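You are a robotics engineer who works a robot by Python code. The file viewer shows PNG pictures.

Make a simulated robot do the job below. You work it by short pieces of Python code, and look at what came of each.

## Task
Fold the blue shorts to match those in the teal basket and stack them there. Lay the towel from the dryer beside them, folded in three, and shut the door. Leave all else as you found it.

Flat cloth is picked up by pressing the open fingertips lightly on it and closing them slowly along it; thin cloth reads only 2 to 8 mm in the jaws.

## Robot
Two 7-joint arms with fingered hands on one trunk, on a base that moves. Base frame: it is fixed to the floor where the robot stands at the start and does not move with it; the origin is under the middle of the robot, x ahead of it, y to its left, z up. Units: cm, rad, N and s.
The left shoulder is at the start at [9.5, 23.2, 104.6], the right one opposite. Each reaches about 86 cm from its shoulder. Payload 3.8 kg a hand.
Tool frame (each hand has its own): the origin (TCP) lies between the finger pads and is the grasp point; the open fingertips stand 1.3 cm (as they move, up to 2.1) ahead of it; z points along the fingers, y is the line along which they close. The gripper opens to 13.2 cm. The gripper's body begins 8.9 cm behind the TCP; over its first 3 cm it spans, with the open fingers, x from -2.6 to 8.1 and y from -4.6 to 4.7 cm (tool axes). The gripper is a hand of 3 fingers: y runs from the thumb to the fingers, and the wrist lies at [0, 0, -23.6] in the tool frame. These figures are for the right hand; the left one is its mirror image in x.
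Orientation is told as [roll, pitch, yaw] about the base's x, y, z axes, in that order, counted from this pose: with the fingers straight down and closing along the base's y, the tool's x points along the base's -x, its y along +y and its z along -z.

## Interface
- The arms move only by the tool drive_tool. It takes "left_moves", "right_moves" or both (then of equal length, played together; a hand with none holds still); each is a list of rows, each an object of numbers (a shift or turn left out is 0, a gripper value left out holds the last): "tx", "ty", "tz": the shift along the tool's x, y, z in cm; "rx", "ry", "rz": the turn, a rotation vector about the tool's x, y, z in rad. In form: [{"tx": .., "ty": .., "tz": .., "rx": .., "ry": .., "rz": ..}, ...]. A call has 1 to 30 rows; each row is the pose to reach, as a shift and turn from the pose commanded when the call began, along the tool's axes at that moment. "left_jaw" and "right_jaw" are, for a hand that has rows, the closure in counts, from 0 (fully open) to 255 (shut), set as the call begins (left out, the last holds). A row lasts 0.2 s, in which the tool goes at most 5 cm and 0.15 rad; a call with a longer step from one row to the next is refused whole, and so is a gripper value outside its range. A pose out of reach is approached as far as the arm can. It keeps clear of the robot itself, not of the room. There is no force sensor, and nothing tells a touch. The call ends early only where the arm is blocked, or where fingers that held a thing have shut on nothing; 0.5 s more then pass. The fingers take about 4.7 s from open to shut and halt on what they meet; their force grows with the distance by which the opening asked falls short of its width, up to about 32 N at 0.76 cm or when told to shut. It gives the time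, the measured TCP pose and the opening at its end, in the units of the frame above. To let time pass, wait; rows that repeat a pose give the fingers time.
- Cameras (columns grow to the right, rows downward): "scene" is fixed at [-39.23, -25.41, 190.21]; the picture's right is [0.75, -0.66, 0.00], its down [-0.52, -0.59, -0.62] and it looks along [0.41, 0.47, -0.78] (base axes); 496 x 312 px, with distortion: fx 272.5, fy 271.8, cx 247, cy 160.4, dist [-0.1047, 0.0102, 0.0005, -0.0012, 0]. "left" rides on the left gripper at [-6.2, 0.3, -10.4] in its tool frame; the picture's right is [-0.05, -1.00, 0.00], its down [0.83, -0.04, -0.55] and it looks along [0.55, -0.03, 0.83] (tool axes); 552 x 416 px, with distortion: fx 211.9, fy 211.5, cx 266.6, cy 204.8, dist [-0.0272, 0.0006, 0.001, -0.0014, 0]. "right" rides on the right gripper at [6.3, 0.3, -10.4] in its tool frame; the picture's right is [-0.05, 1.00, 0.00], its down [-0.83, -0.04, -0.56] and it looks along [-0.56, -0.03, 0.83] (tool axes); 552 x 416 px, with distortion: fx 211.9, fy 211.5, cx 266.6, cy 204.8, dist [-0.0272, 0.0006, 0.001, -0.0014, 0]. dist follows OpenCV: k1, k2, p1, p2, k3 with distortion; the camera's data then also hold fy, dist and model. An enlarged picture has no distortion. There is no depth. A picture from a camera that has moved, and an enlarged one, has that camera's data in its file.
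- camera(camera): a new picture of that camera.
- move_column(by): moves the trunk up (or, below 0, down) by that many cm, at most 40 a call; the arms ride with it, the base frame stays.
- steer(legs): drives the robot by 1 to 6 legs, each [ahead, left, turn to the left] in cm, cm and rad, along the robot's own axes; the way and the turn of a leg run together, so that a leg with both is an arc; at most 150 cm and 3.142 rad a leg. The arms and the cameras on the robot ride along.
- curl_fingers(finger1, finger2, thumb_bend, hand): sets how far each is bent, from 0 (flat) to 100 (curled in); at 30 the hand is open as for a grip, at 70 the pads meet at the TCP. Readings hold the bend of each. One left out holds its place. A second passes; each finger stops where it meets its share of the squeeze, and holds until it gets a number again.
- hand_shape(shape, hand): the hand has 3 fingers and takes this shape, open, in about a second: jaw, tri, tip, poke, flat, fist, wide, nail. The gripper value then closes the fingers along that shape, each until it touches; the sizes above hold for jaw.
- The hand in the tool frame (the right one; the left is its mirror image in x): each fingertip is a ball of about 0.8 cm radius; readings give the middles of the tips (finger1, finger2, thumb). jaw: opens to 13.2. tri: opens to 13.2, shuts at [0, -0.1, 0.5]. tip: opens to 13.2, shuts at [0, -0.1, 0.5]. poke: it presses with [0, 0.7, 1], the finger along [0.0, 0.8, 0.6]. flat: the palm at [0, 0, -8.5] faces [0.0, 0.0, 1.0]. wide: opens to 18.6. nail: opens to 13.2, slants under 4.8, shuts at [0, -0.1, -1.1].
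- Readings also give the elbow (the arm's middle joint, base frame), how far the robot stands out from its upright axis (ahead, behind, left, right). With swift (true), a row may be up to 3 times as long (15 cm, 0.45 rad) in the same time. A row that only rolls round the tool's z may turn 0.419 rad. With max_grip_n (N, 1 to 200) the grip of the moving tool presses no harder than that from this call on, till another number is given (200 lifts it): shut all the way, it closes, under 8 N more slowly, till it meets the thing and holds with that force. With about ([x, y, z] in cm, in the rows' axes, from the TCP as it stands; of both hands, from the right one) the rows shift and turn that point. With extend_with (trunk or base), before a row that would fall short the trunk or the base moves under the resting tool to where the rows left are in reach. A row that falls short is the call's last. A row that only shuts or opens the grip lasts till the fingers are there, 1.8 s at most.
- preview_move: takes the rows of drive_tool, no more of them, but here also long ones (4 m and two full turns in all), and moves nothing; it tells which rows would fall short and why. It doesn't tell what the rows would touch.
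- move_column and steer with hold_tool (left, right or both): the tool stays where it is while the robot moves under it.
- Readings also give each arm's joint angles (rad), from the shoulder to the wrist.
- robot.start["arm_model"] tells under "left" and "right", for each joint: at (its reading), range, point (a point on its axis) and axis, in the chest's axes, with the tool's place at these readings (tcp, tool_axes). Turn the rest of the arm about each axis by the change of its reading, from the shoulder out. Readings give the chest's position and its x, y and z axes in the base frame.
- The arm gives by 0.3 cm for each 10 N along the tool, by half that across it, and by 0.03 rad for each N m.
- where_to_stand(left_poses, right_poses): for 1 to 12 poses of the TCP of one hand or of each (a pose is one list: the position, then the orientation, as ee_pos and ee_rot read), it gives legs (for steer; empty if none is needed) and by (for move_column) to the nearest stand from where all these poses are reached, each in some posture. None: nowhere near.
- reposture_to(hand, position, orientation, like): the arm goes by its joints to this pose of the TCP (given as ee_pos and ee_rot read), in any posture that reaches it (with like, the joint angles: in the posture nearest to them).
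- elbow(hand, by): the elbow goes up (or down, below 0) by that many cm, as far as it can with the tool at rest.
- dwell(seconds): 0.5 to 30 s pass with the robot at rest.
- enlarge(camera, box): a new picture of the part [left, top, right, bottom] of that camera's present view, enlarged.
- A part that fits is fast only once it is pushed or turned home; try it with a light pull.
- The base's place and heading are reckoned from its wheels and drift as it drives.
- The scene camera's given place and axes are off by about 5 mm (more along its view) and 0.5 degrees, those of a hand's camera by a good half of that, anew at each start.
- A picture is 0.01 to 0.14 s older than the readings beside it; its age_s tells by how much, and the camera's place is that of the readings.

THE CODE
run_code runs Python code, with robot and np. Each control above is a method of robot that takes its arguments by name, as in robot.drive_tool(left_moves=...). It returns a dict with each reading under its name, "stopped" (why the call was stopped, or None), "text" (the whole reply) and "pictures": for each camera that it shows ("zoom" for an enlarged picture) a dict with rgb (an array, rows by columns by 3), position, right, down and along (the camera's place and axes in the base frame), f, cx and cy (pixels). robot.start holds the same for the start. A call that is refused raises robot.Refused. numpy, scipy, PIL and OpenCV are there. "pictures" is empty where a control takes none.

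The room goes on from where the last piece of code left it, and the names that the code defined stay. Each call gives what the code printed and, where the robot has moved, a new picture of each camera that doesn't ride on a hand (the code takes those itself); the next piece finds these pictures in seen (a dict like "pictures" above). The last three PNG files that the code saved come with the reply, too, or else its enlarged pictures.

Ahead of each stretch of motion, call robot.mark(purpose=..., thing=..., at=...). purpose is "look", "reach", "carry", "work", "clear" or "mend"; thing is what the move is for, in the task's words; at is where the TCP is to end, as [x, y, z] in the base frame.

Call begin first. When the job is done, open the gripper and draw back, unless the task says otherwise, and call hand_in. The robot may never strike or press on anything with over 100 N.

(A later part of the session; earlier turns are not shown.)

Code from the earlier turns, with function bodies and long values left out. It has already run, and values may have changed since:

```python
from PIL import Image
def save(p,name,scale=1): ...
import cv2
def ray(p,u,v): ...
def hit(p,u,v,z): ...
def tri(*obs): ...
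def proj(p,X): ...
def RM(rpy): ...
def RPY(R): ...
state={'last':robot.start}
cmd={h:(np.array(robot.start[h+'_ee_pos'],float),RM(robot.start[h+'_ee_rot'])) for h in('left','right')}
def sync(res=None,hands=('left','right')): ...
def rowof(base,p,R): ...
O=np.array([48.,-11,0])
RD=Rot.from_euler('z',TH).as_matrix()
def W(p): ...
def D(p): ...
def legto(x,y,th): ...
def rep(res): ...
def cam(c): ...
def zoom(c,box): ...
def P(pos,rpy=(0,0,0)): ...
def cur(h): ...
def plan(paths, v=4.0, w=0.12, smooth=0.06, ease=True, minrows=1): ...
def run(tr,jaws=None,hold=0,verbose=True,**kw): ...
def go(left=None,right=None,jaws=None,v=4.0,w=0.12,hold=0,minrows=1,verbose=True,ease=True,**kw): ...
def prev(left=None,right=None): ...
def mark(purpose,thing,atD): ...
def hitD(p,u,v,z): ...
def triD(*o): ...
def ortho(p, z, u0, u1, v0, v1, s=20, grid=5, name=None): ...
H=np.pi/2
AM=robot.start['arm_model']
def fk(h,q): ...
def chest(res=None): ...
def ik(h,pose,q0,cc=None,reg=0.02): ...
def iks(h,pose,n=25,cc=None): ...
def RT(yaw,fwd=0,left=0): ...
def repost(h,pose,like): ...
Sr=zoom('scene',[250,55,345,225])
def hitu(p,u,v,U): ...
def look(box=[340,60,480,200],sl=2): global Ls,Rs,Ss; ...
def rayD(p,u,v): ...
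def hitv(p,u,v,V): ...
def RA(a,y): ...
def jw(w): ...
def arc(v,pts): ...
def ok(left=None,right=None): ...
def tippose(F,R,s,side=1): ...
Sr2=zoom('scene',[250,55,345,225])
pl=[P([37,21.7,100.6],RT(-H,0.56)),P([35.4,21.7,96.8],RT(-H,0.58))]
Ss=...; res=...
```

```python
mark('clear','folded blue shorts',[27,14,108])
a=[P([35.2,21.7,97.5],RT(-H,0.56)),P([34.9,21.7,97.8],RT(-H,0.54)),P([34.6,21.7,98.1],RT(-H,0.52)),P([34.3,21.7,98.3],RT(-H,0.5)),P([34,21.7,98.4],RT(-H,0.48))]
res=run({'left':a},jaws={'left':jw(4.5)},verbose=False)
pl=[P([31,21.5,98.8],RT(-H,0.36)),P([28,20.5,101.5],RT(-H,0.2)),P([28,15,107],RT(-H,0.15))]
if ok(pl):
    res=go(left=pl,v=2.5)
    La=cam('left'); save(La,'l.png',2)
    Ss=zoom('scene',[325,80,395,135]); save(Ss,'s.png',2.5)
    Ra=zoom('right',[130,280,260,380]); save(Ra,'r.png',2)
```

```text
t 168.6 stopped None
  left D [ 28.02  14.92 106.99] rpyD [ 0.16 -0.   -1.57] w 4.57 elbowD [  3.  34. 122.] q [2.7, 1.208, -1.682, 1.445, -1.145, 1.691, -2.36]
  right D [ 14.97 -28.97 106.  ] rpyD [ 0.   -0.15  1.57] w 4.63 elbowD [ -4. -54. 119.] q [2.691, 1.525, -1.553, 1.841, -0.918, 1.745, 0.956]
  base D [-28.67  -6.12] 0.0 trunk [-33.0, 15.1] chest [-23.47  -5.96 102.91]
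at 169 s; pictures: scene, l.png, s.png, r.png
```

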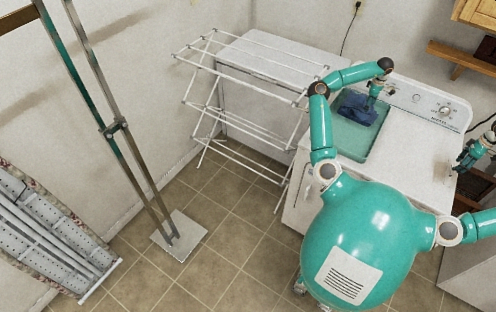

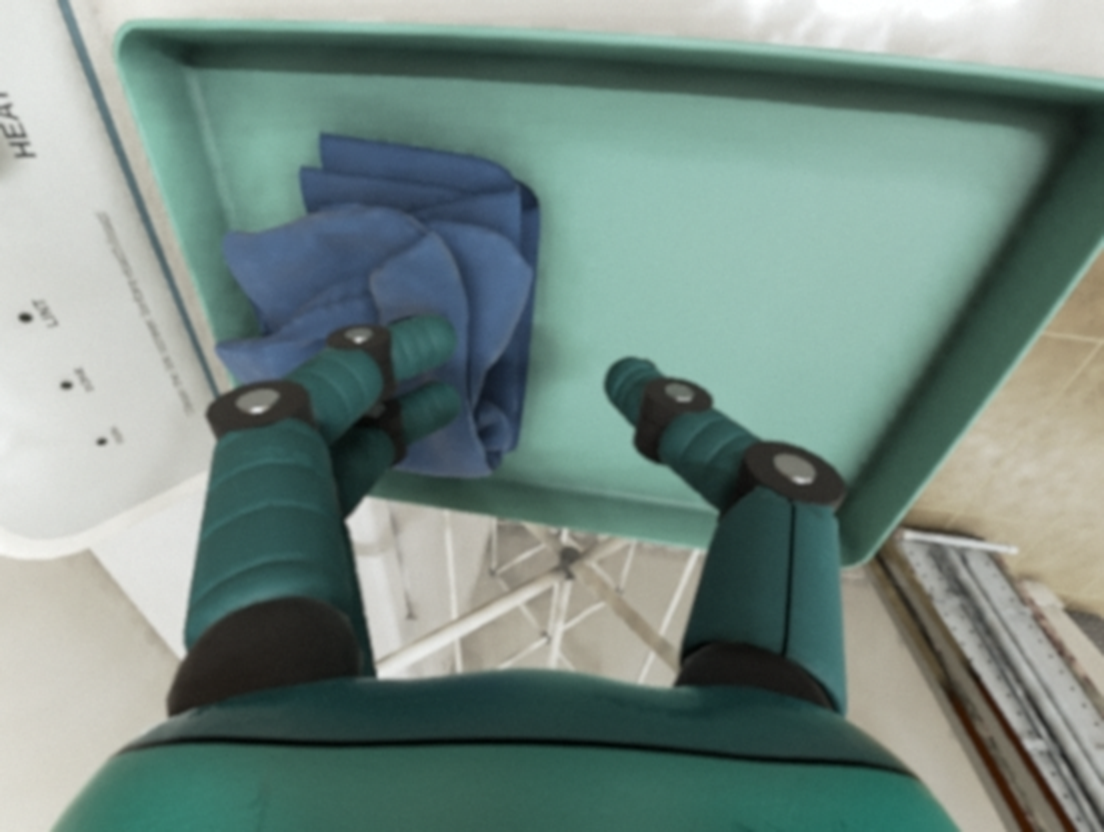

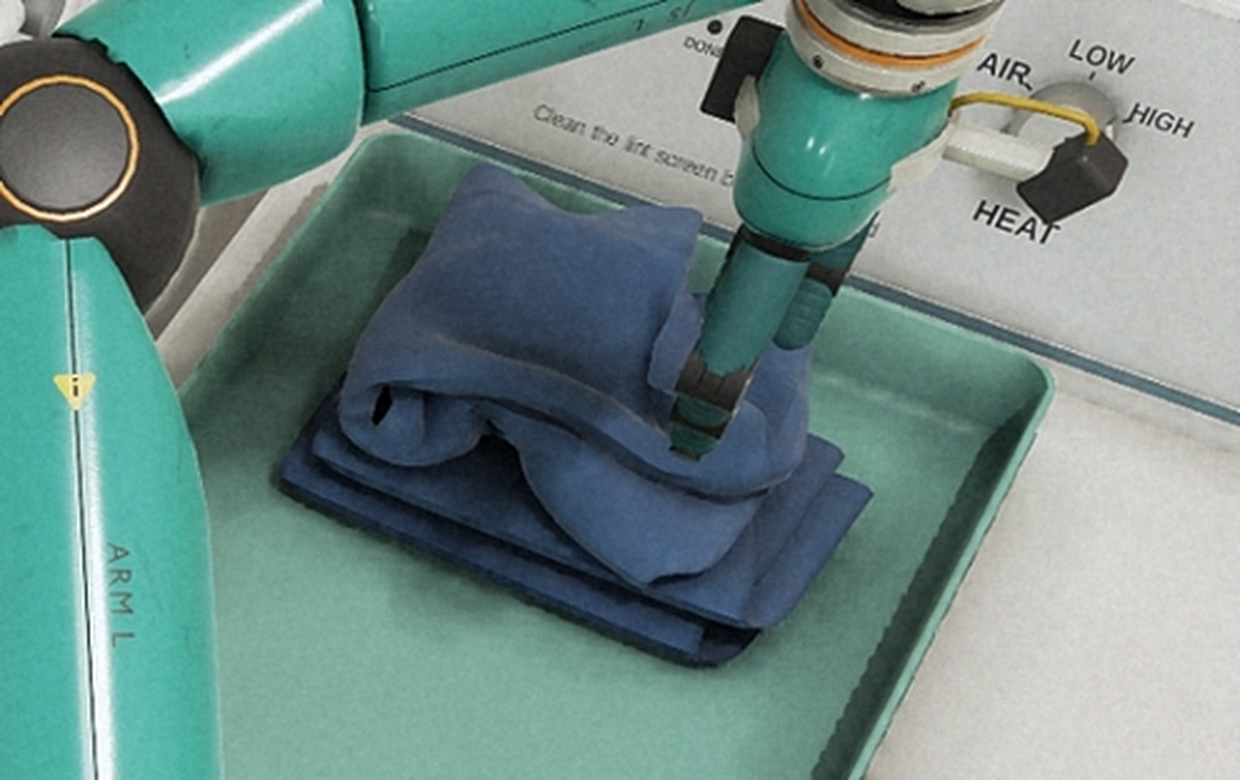

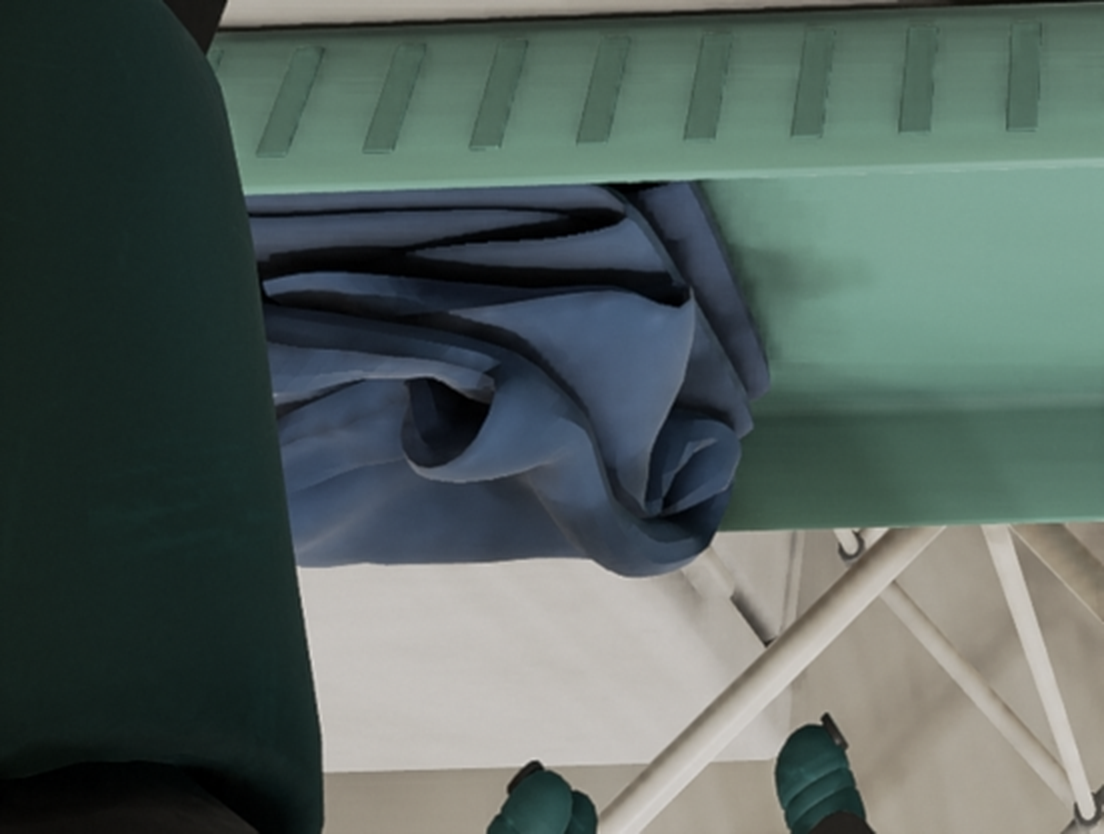

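```python
S=cam('scene'); save(S,'scene.png',2)
Z=zoom('scene',[325,80,395,140]); save(Z,'z1.png',1)
L=cam('left'); save(L,'left.png',1.5)
```

```text
at 169 s; pictures: scene.png, z1.png, left.png
```

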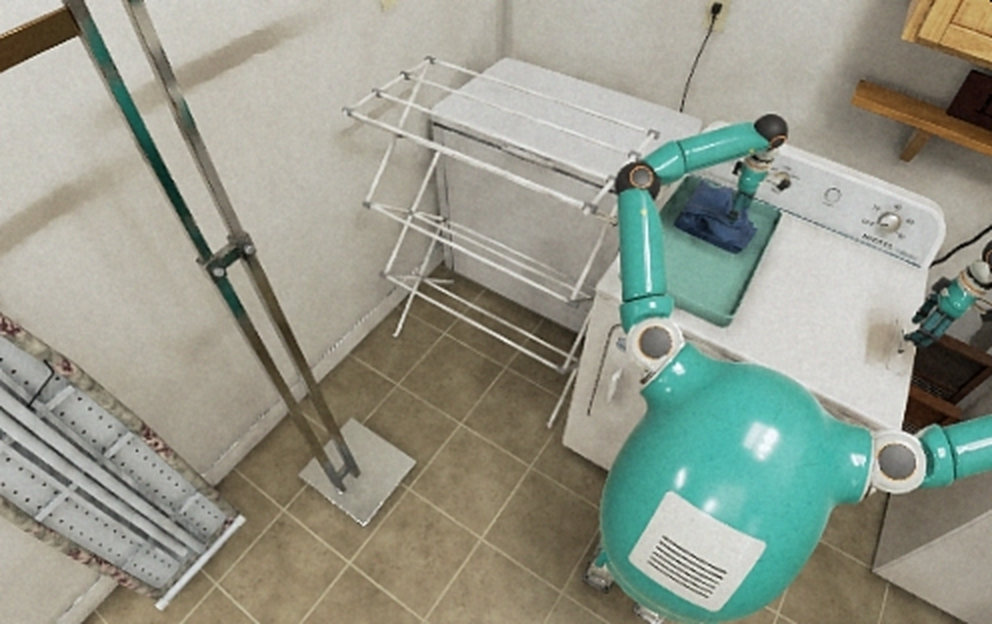

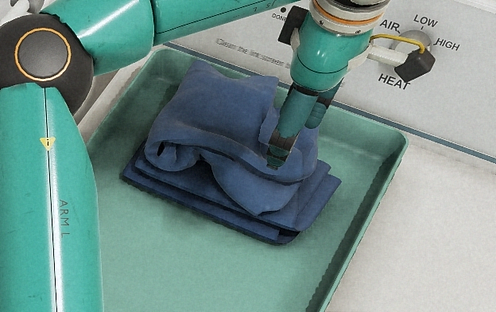

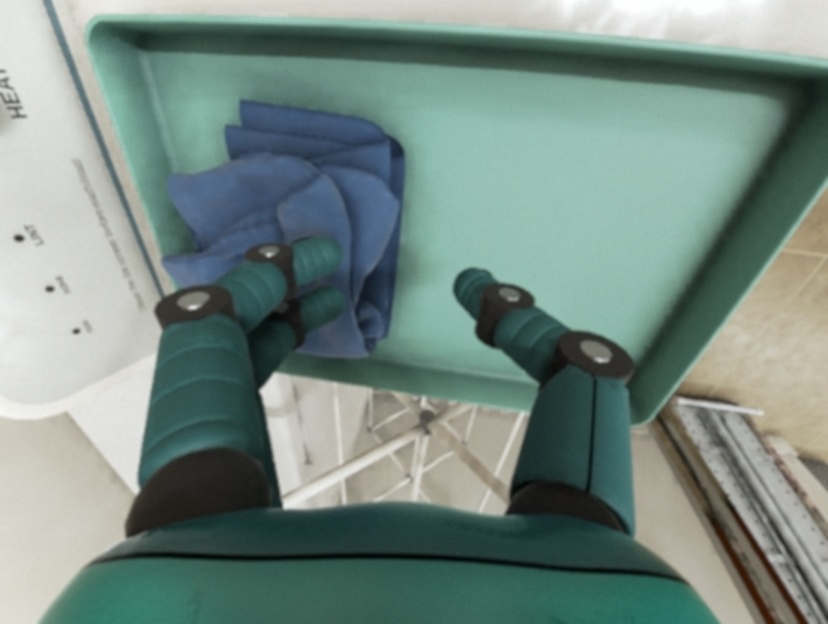

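```python
Z=zoom('scene',[333,84,385,130]); save(Z,'z1.png',2)
Z2=zoom('left',[90,50,290,250]); save(Z2,'z2.png',2)
R=cam('right'); save(R,'right.png',2)
print(proj(R,np.array([W([38,18,97])])))
print(state['last']['text'])
```

```text
[[181.09 324.16]]
time_s: 168.6
left_ee_pos: [71.24, 10.62, 106.99]
left_ee_rot: [0.157, -0.002, -1.312]
left_width: 4.57
left_shape: jaw
left_bend: [56.0, 56.0, 56.0]
left_fingertips: [[-1.15, 3.07, 0.45], [1.14, 3.05, 0.53], [0.08, -3.17, 0.38]]
left_joint angles: [2.7, 1.208, -1.682, 1.445, -1.145, 1.691, -2.36]
left_elbow: [41.81, 22.31, 122.01]
right_ee_pos: [69.91, -35.15, 106.0]
right_ee_rot: [0.0, -0.149, 1.831]
right_width: 4.63
right_shape: jaw
right_bend: [56.0, 56.0, 56.0]
right_fingertips: [[1.25, 3.16, 0.48], [-1.23, 3.07, 0.46], [0.06, -3.27, 0.39]]
right_joint angles: [2.691, 1.525, -1.553, 1.841, -0.918, 1.745, 0.956]
right_elbow: [58.2, -63.71, 119.18]
left joints allow a turn about the tool's z of: [0.698, -5.411]
trunk travel left (down, up): [-33.0, 15.1]
robot x, y, heading: [21.87, -24.28, 0.26]
stands out: [62.0, 28.0, 48.0, 55.0]
chest position: [26.85, -22.79, 102.91]
chest axes: [[0.8319, 0.2197, -0.5096], [-0.2554, 0.9668, 0.0], [0.4927, 0.1302, 0.8604]]
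at 169 s; pictures: z1.png, z2.png, right.png
```

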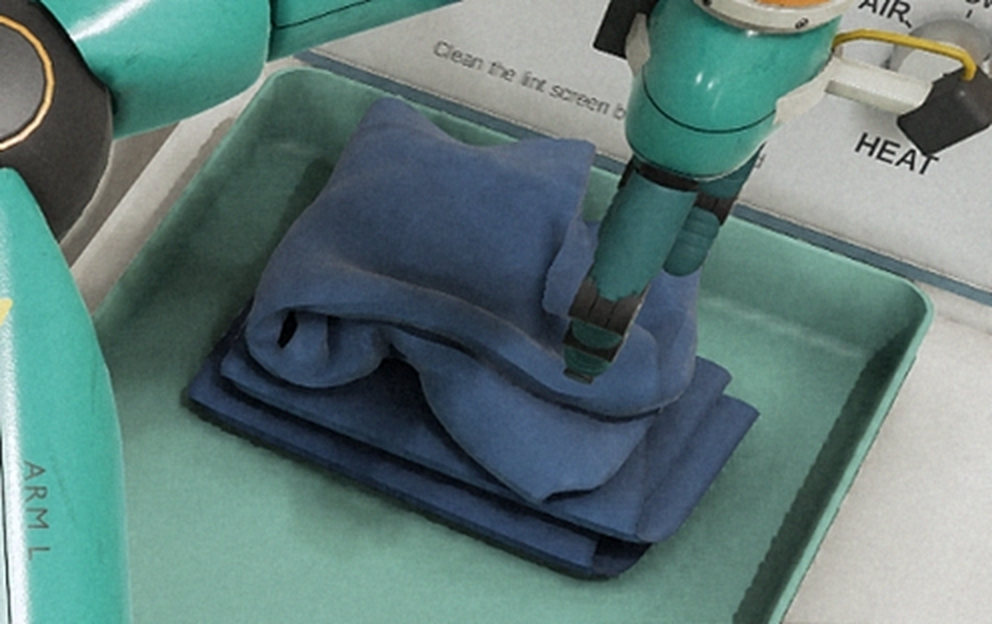

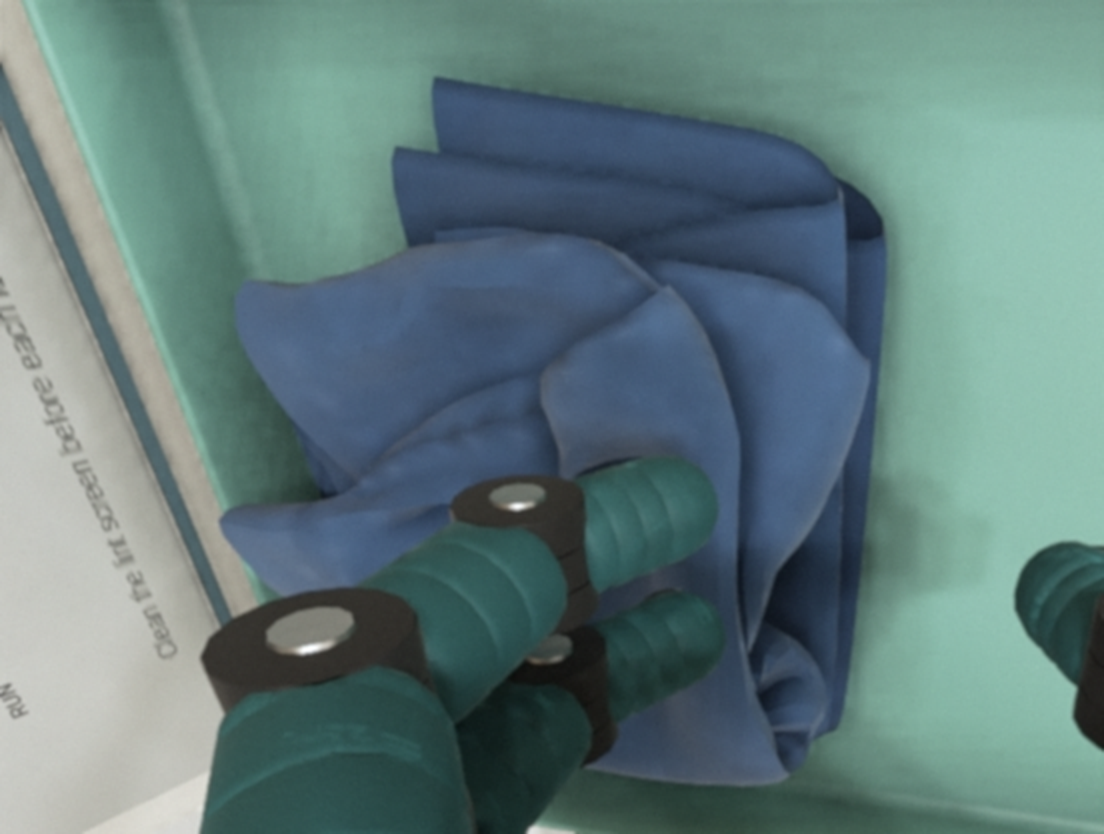

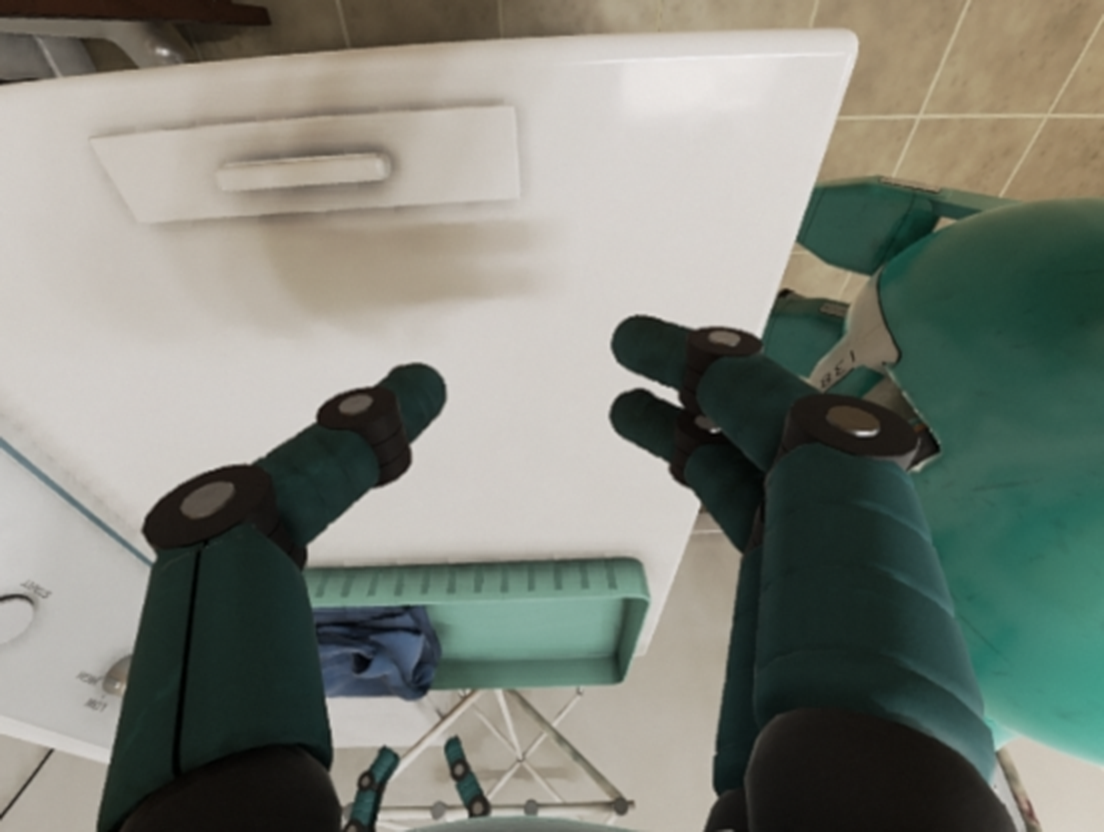

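```python
pts={'flap tip':((575,222),(543,380)),'waist top R':((590,143),(228,520)),'waist low R':((700,262),(240,288)),'nearR low':((543,502),(868,360)),'flap fold':((665,410),(667,288)),'nearL roll':((275,310),(785,775)),'arch':((395,345),(748,650)),'model R1':((758,412),(435,80)),'model R2':((728,372),(395,150)),'model nr':((640,543),(842,203))}
for k,(a,b) in pts.items():
    print(k,*[np.round(x,1) for x in triD((Z,a[0]/2,a[1]/2),(Z2,b[0]/2,b[1]/2))])
Z3=zoom('right',[140,290,240,365]); save(Z3,'z3.png',2)
ortho(Z2,98.5,25,52,4,34,s=30,name='o1.png');ortho(Z,98.5,25,52,4,34,s=30,name='o2.png');
```

```text
flap tip [ 36.6  16.3 101.3] [2.3 2.3]
waist top R [47.1 19.7 98.8] [0.2 0.2]
waist low R [46.7 14.  95.8] [0.2 0.2]
nearR low [29.9 14.6 94.8] [0. 0.]
flap fold [34.  12.4 97.9] [0.3 0.3]
nearL roll [31.6 27.1 97.5] [0. 0.]
arch [32.6 22.5 97.3] [0.1 0.1]
model R1 [41.3  9.1 93.8] [0. 0.]
model R2 [42.6 10.8 94.2] [0. 0.]
model nr [30.9 10.9 93.9] [0.2 0.2]
at 169 s; pictures: z3.png, o1.png, o2.png
```

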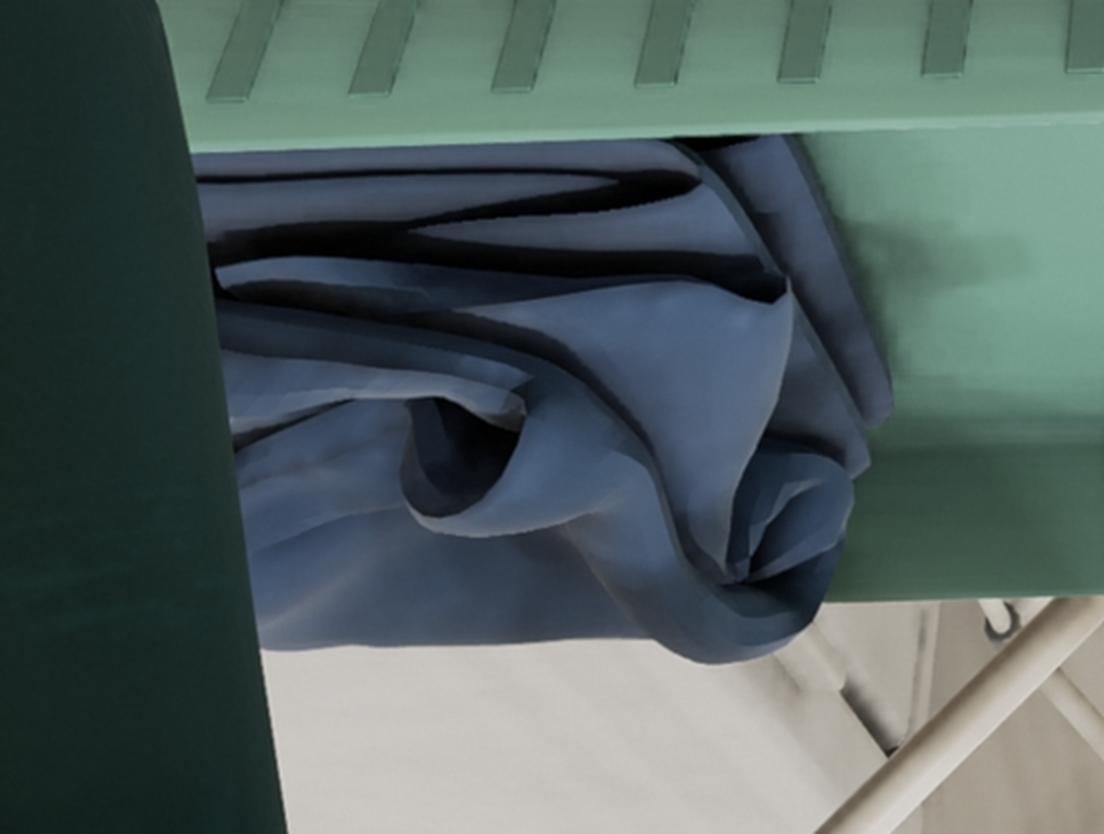

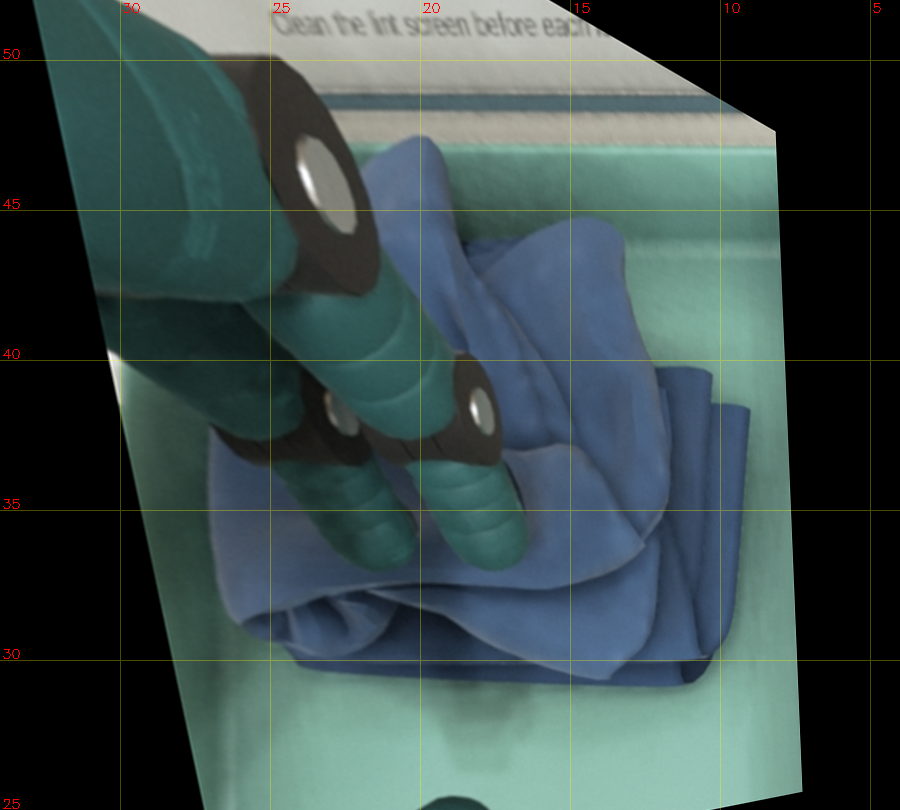

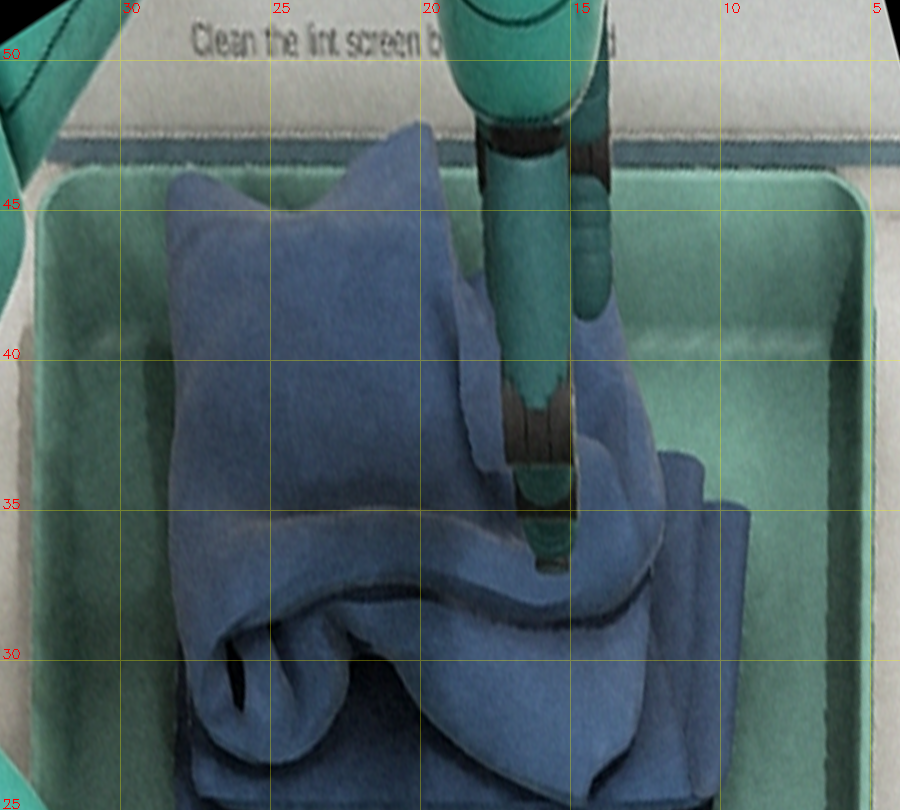

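```python
q=np.array(state['last']['left_joint angles'])
for p,R in [([39.5,23,104],RT(-H,0.15)),([39.5,23,99.3],RT(-H,0.15)),([39.5,23,99.3],RT(-H,0.0)),([39.5,17,98.5],RT(-H,0.15)),([39.5,23,99.3],RT(-H,0.1,0.3))]:
    print(p,[np.round(x,2) for x in ik('left',P(p,R),q)])
print(ok(left=[P([39.5,23,104],RT(-H,0.1)),P([39.5,23,99.3],RT(-H,0.1)),P([39.5,17,98.5],RT(-H,0.1))]))
print(robot.preview_move(left_moves=[rowof(cmd['left'],*P([39.5,23,99.3],RT(-H,0.1)))])['text'])
print(AM['left']['range'])
```

```text
[39.5, 23, 104] [array([ 2.45,  1.  , -1.52,  0.76, -1.36,  1.75, -2.84]), np.float64(0.0), np.float64(0.16), array([  8.49,  28.87, 117.13])]
[39.5, 23, 99.3] [array([ 2.35,  1.07, -1.49,  0.93, -1.38,  1.67, -2.76]), np.float64(0.0), np.float64(0.24), array([  8.3 ,  31.31, 114.94])]
[39.5, 23, 99.3] [array([ 2.38,  0.86, -1.58,  0.5 , -1.31,  1.82, -2.97]), np.float64(0.0), np.float64(0.03), array([ 10.8 ,  24.97, 114.74])]
[39.5, 17, 98.5] [array([ 2.36,  0.99, -1.5 ,  0.97, -1.37,  1.65, -2.63]), np.float64(0.0), np.float64(0.36), array([  9.4 ,  28.89, 114.98])]
[39.5, 23, 99.3] [array([ 2.44,  0.92, -1.7 ,  0.87, -1.47,  1.74, -2.74]), np.float64(0.0), np.float64(0.26), array([  9.67,  26.51, 116.46])]
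True
every row is in reach
left fingertips at the last pose, as now bent (base frame): [[83.6, 21.0, 99.2], [83.0, 23.3, 99.2], [77.3, 20.6, 98.6]]
[[-1.15192, 2.96706], [-0.40143, 2.56563], [-2.56563, 2.56563], [0.03491, 2.51327], [-2.86234, 2.86234], [-2.00713, 2.00713], [-3.00197, 3.00197]]
at 169 s; pictures: scene
```

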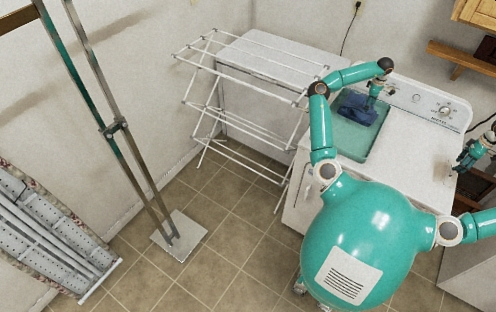

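```python
mark('mend','blue shorts',[39,23,103.5])
go(left=P([39,23,103.5],RT(-H,0.08)),jaws={'left':jw(8.5)},v=3)
Ls=cam('left'); save(Ls,'l.png',2)
ortho(Ls,98,25,52,4,34,s=30,name='o1.png')
Z=zoom('scene',[333,84,385,130]); save(Z,'z1.png',2)
```

```text
t 170.1 stopped None
  left D [ 38.96  23.   103.5 ] rpyD [ 0.08 -0.   -1.57] w 8.21 elbowD [  9.  27. 118.] q [2.491, 0.946, -1.693, 0.651, -1.218, 1.772, -2.913]
  right D [ 14.96 -28.98 106.  ] rpyD [ 0.   -0.15  1.57] w 4.63 elbowD [ -4. -54. 119.] q [2.691, 1.525, -1.553, 1.841, -0.918, 1.745, 0.956]
  base D [-28.67  -6.12] 0.0 trunk [-33.0, 15.1] chest [-23.47  -5.96 102.91]
at 170 s; pictures: scene, l.png, o1.png, z1.png
```

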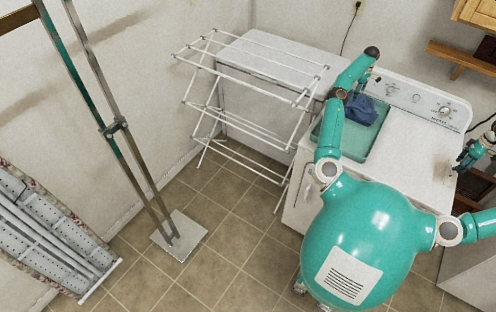

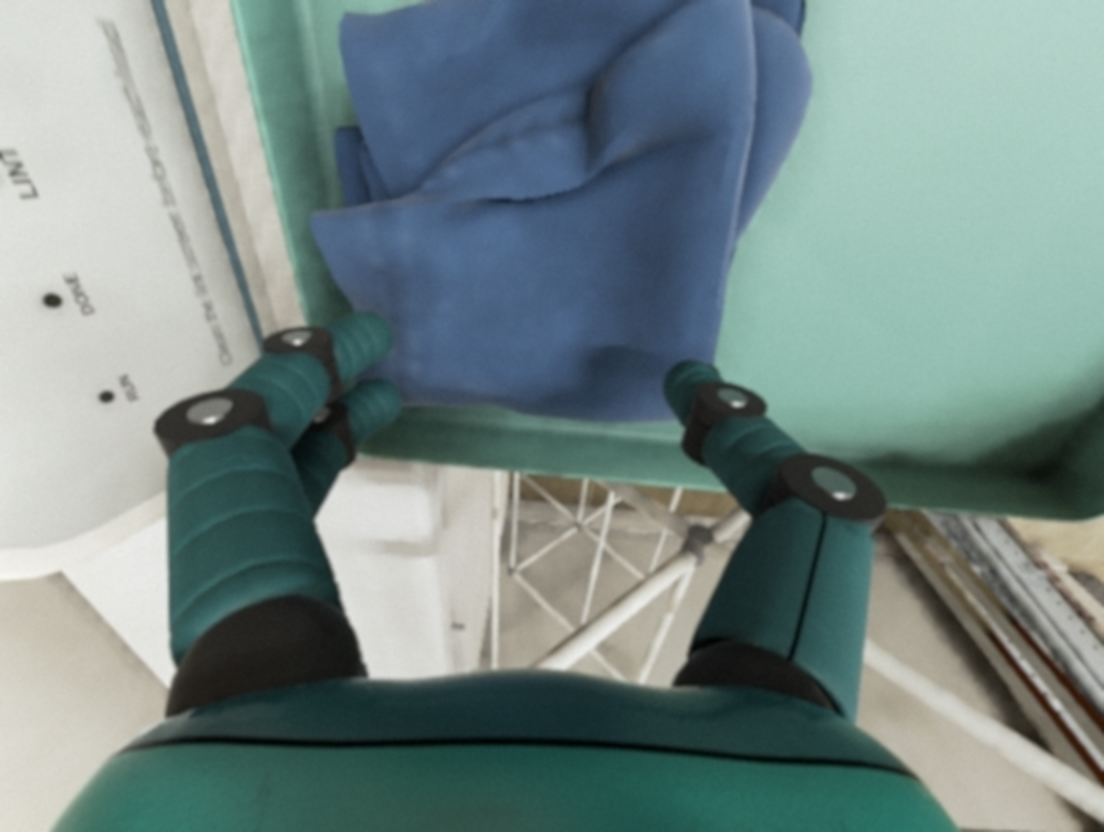

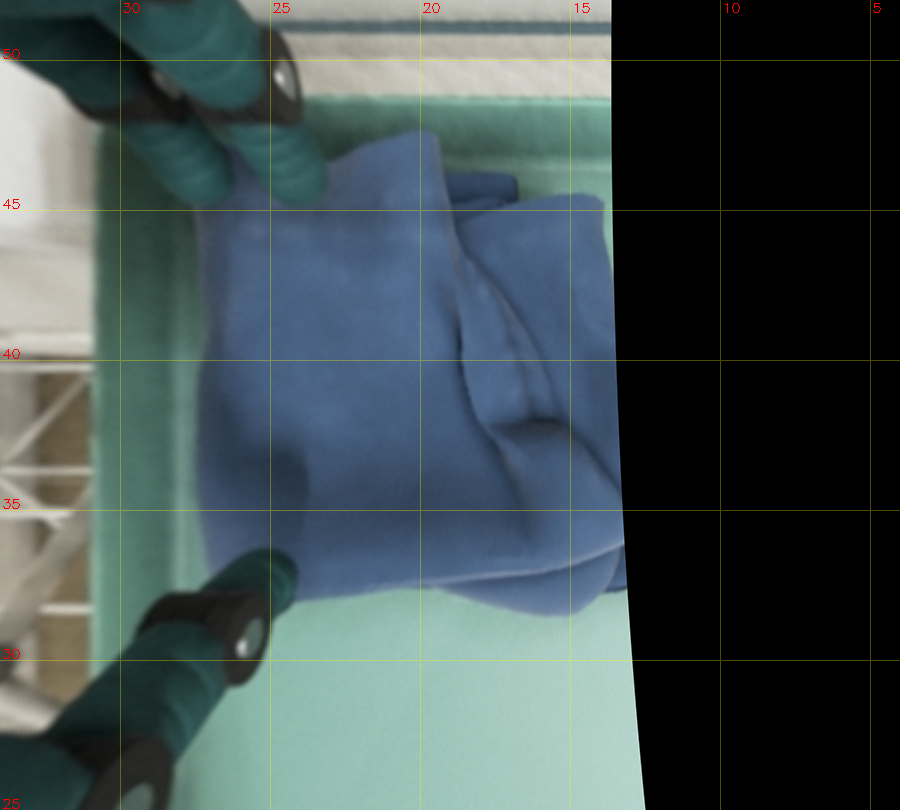

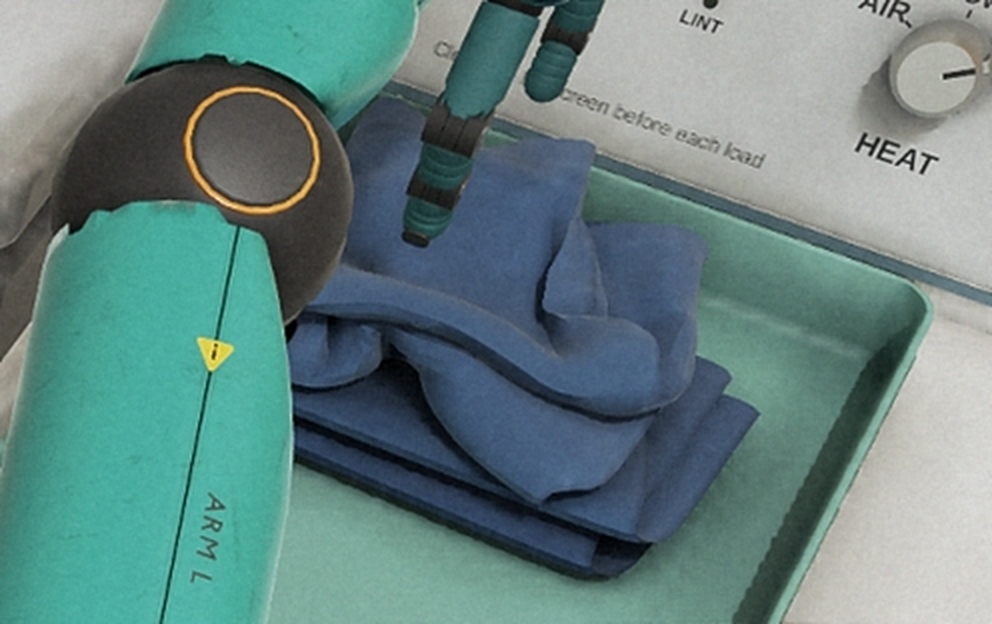

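```python
R_=RT(-H,0.06)
path=[P([39,23.2,98.2],R_),P([38.8,18.5,97.8],R_),P([38.3,15,98.6],R_),P([37.5,12.5,100.5],R_),P([37,12,104],RT(-H,0.1))]
if ok(left=path):
    mark('mend','blue shorts',[37,12,104])
    go(left=path,v=1.4)
Ls=cam('left'); save(Ls,'l.png',2)
ortho(Ls,97.5,25,52,4,34,s=30,name='o1.png')
Z=zoom('scene',[333,84,385,130]); save(Z,'z1.png',2)
```

```text
t 173.7 stopped None
  left D [ 36.99  11.93 104.06] rpyD [ 0.1   0.   -1.57] w 8.21 elbowD [  9.  25. 119.] q [2.548, 0.88, -1.667, 0.89, -1.182, 1.719, -2.602]
  right D [ 14.96 -28.98 106.  ] rpyD [ 0.   -0.15  1.57] w 4.63 elbowD [ -4. -54. 119.] q [2.69, 1.527, -1.553, 1.843, -0.918, 1.745, 0.956]
  base D [-28.67  -6.12] 0.0 trunk [-33.0, 15.1] chest [-23.48  -5.95 102.96]
at 174 s; pictures: scene, l.png, o1.png, z1.png
```

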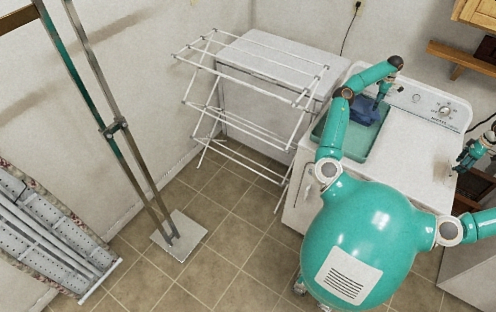

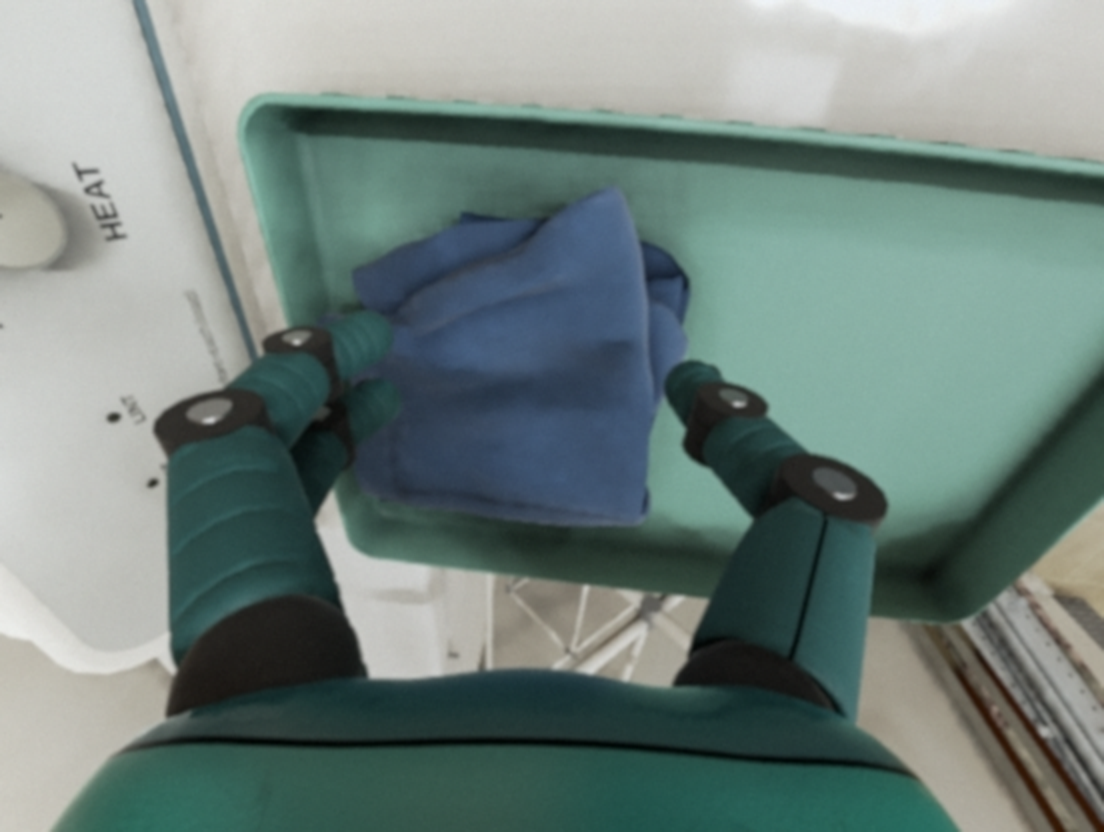

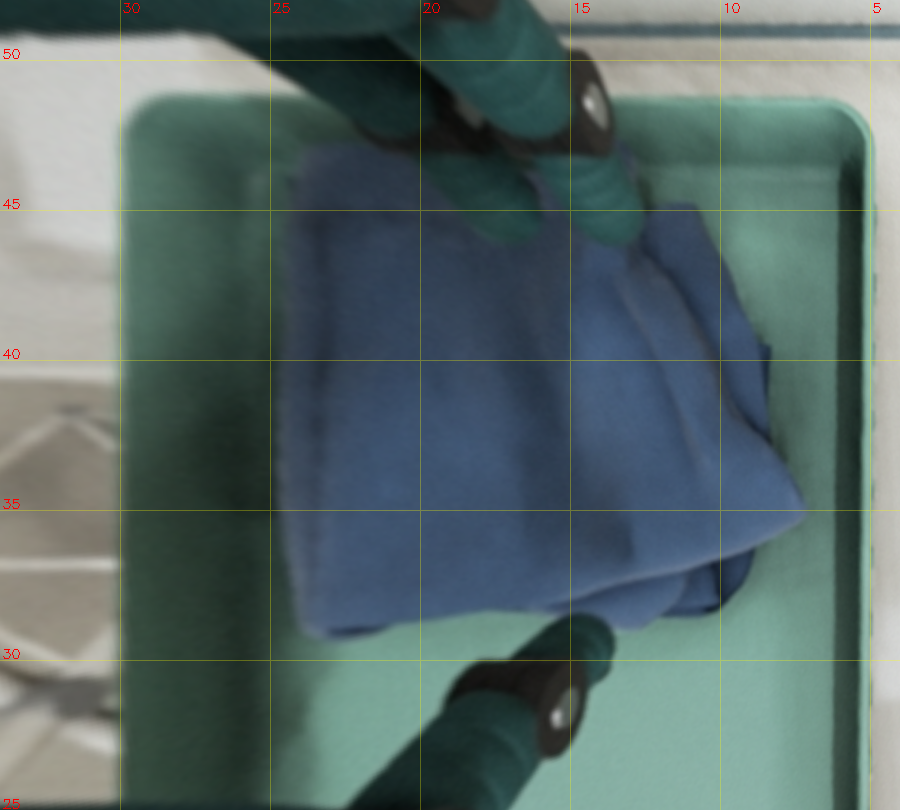

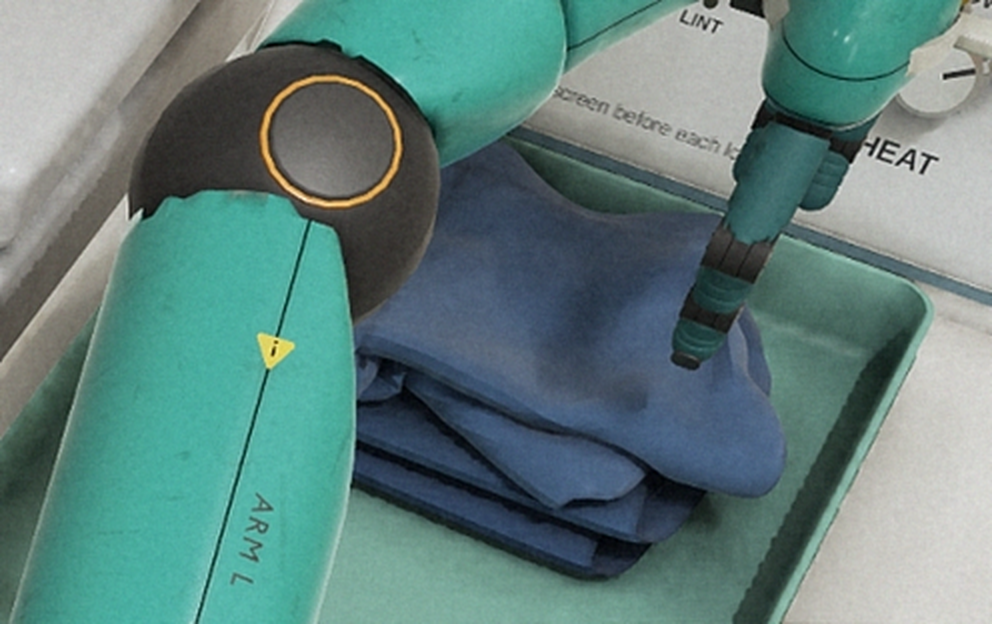

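```python
S=cam('scene')
ortho(S,0,-130,40,-100,130,s=4,grid=20,name='o1.png')
print(robot.start.keys())
print(robot.start['text'][:1500])
pp=robot.start['pictures']; print(pp.keys())
ims=[pp[k]['rgb'].astype(np.uint8) for k in pp if k!='scene']
if ims: Image.fromarray(np.hstack(ims)).save('st.png')
save(pp['scene'],'st2.png',2)
```

```text
dict_keys(['stopped', 'text', 'time_s', 'left_ee_pos', 'left_ee_rot', 'left_width', 'left_shape', 'left_bend', 'left_fingertips', 'left_joint angles', 'left_elbow', 'right_ee_pos', 'right_ee_rot', 'right_width', 'right_shape', 'right_bend', 'right_fingertips', 'right_joint angles', 'right_elbow', 'trunk travel left (down, up)', 'robot x, y, heading', 'stands out', 'chest position', 'chest axes', 'pictures', 'arm_model'])
time_s: 0.0
left_ee_pos: [48.99, 7.55, 103.39]
left_ee_rot: [-0.003, -0.005, 0.0]
left_width: 13.19
left_shape: jaw
left_bend: [30.0, 30.0, 30.0]
left_fingertips: [[-1.17, 7.31, 0.52], [1.26, 7.38, 0.52], [0.03, -7.46, 0.36]]
left_joint angles: [2.628, 0.986, -1.538, 1.58, -1.019, 1.688, -0.41]
left_elbow: [34.8, 33.6, 121.81]
right_ee_pos: [41.06, -29.49, 111.53]
right_ee_rot: [0.003, -0.007, 0.007]
right_width: 13.19
right_shape: jaw
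right_bend: [30.0, 30.0, 30.0]
right_fingertips: [[1.24, 7.42, 0.53], [-1.2, 7.38, 0.55], [-0.03, -7.44, 0.36]]
right_joint angles: [0.342, 2.419, 0.691, 1.593, -0.74, 1.822, 2.18]
right_elbow: [16.71, -44.3, 125.4]
trunk travel left (down, up): [-33.0, 15.1]
robot x, y, heading: [-0.04, -0.42, -0.001]
stands out: [58.0, 28.0, 40.0, 52.0]
chest position: [5.03, 0.0, 103.02]
chest axes: [[0.8609, 0.0, -0.5087], [0.0, 1.0, 0.0], [0.5087, 0.0, 0.8609]]
dict_keys(['scene', 'right', 'left'])
at 174 s; pictures: o1.png, st.png, st2.png
```

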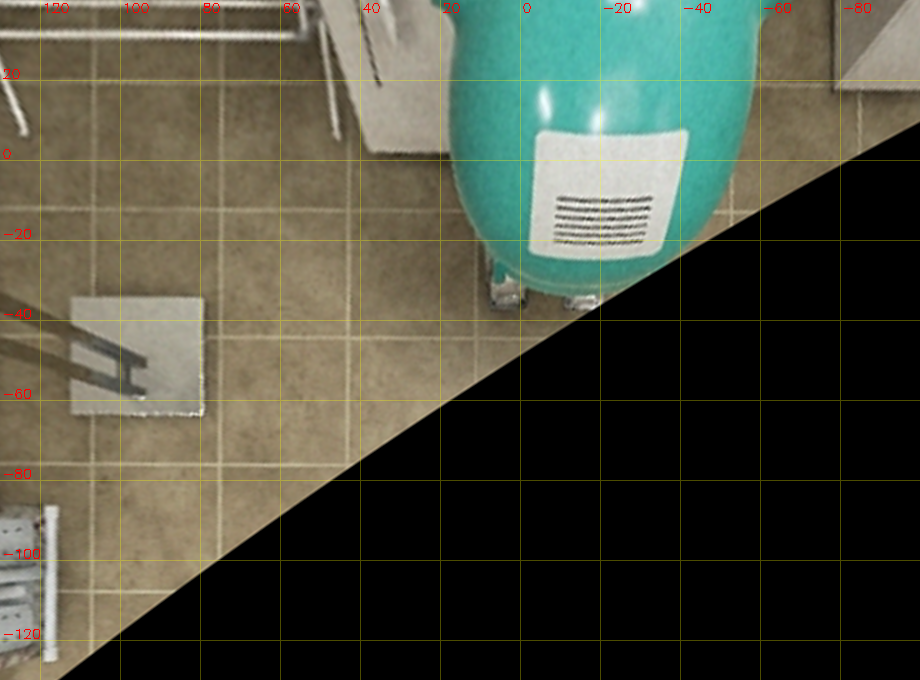

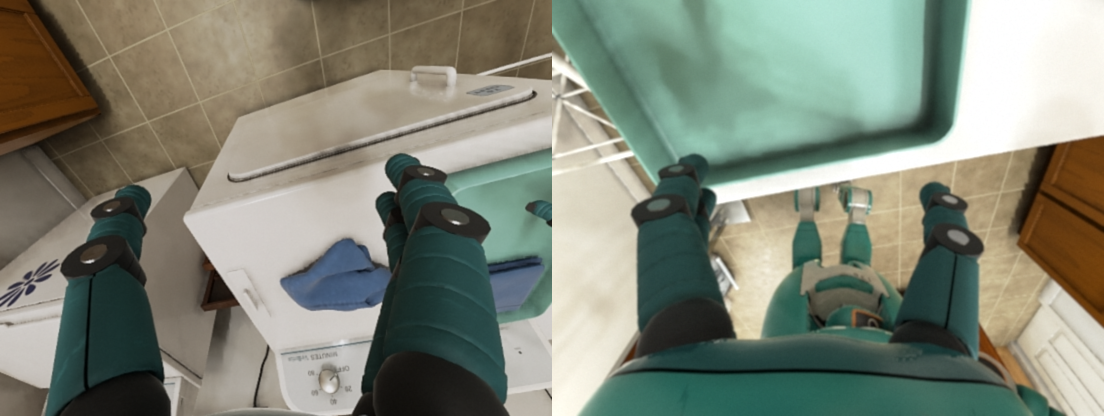

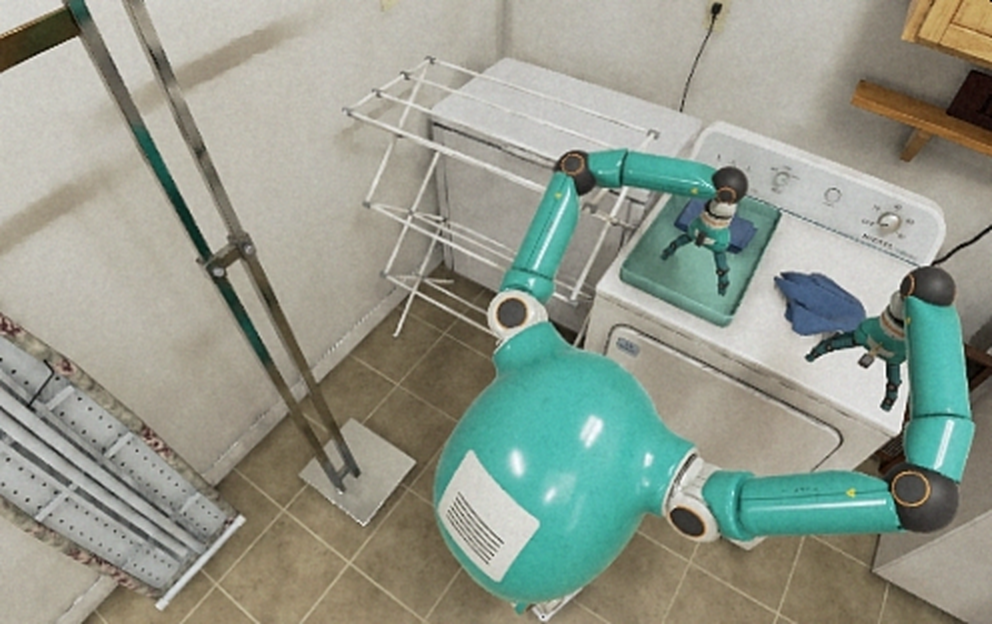

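```python
ortho(pp['left'],0,-250,20,-160,160,s=3,grid=20,name='o1.png')
def orthou(p,u,v0,v1,z0,z1,s=10,grid=5,name=None):
    zs=np.arange(z1,z0,-1/s); vs=np.arange(v1,v0,-1/s)
    Zz,V=np.meshgrid(zs,vs,indexing='ij')
    X=O+np.stack([np.full(V.size,u),V.ravel(),Zz.ravel()],1)@RD.T
    q=proj(p,X); front=((X-p['position'])@p['along'])>0; q[~front]=-10
    im=cv2.remap(np.ascontiguousarray(p['rgb'].astype(np.uint8)),q[:,0].reshape(V.shape).astype(np.float32),q[:,1].reshape(V.shape).astype(np.float32),cv2.INTER_CUBIC)
    ov=im.copy()
    for z in np.arange(np.ceil(z0/grid)*grid,z1,grid): cv2.line(ov,(0,int((z1-z)*s)),(im.shape[1],int((z1-z)*s)),(255,255,0),1)
    for v in np.arange(np.ceil(v0/grid)*grid,v1,grid): cv2.line(ov,(int((v1-v)*s),0),(int((v1-v)*s),im.shape[0]),(255,255,0),1)
    im=cv2.addWeighted(im,0.7,ov,0.3,0)
    for z in np.arange(np.ceil(z0/grid)*grid,z1,grid): cv2.putText(im,'%g'%z,(2,int((z1-z)*s)-2),0,0.45,(255,0,0),1)
    for v in np.arange(np.ceil(v0/grid)*grid,v1,grid): cv2.putText(im,'%g'%v,(int((v1-v)*s)+2,12),0,0.45,(255,0,0),1)
    if name: Image.fromarray(im).save(name)
    return im
orthou(pp['right'],0,-45,45,0,95,s=9,name='o2.png')
save(pp['right'],'r.png',2)
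```

```text
at 174 s; pictures: o1.png, o2.png, r.png
```

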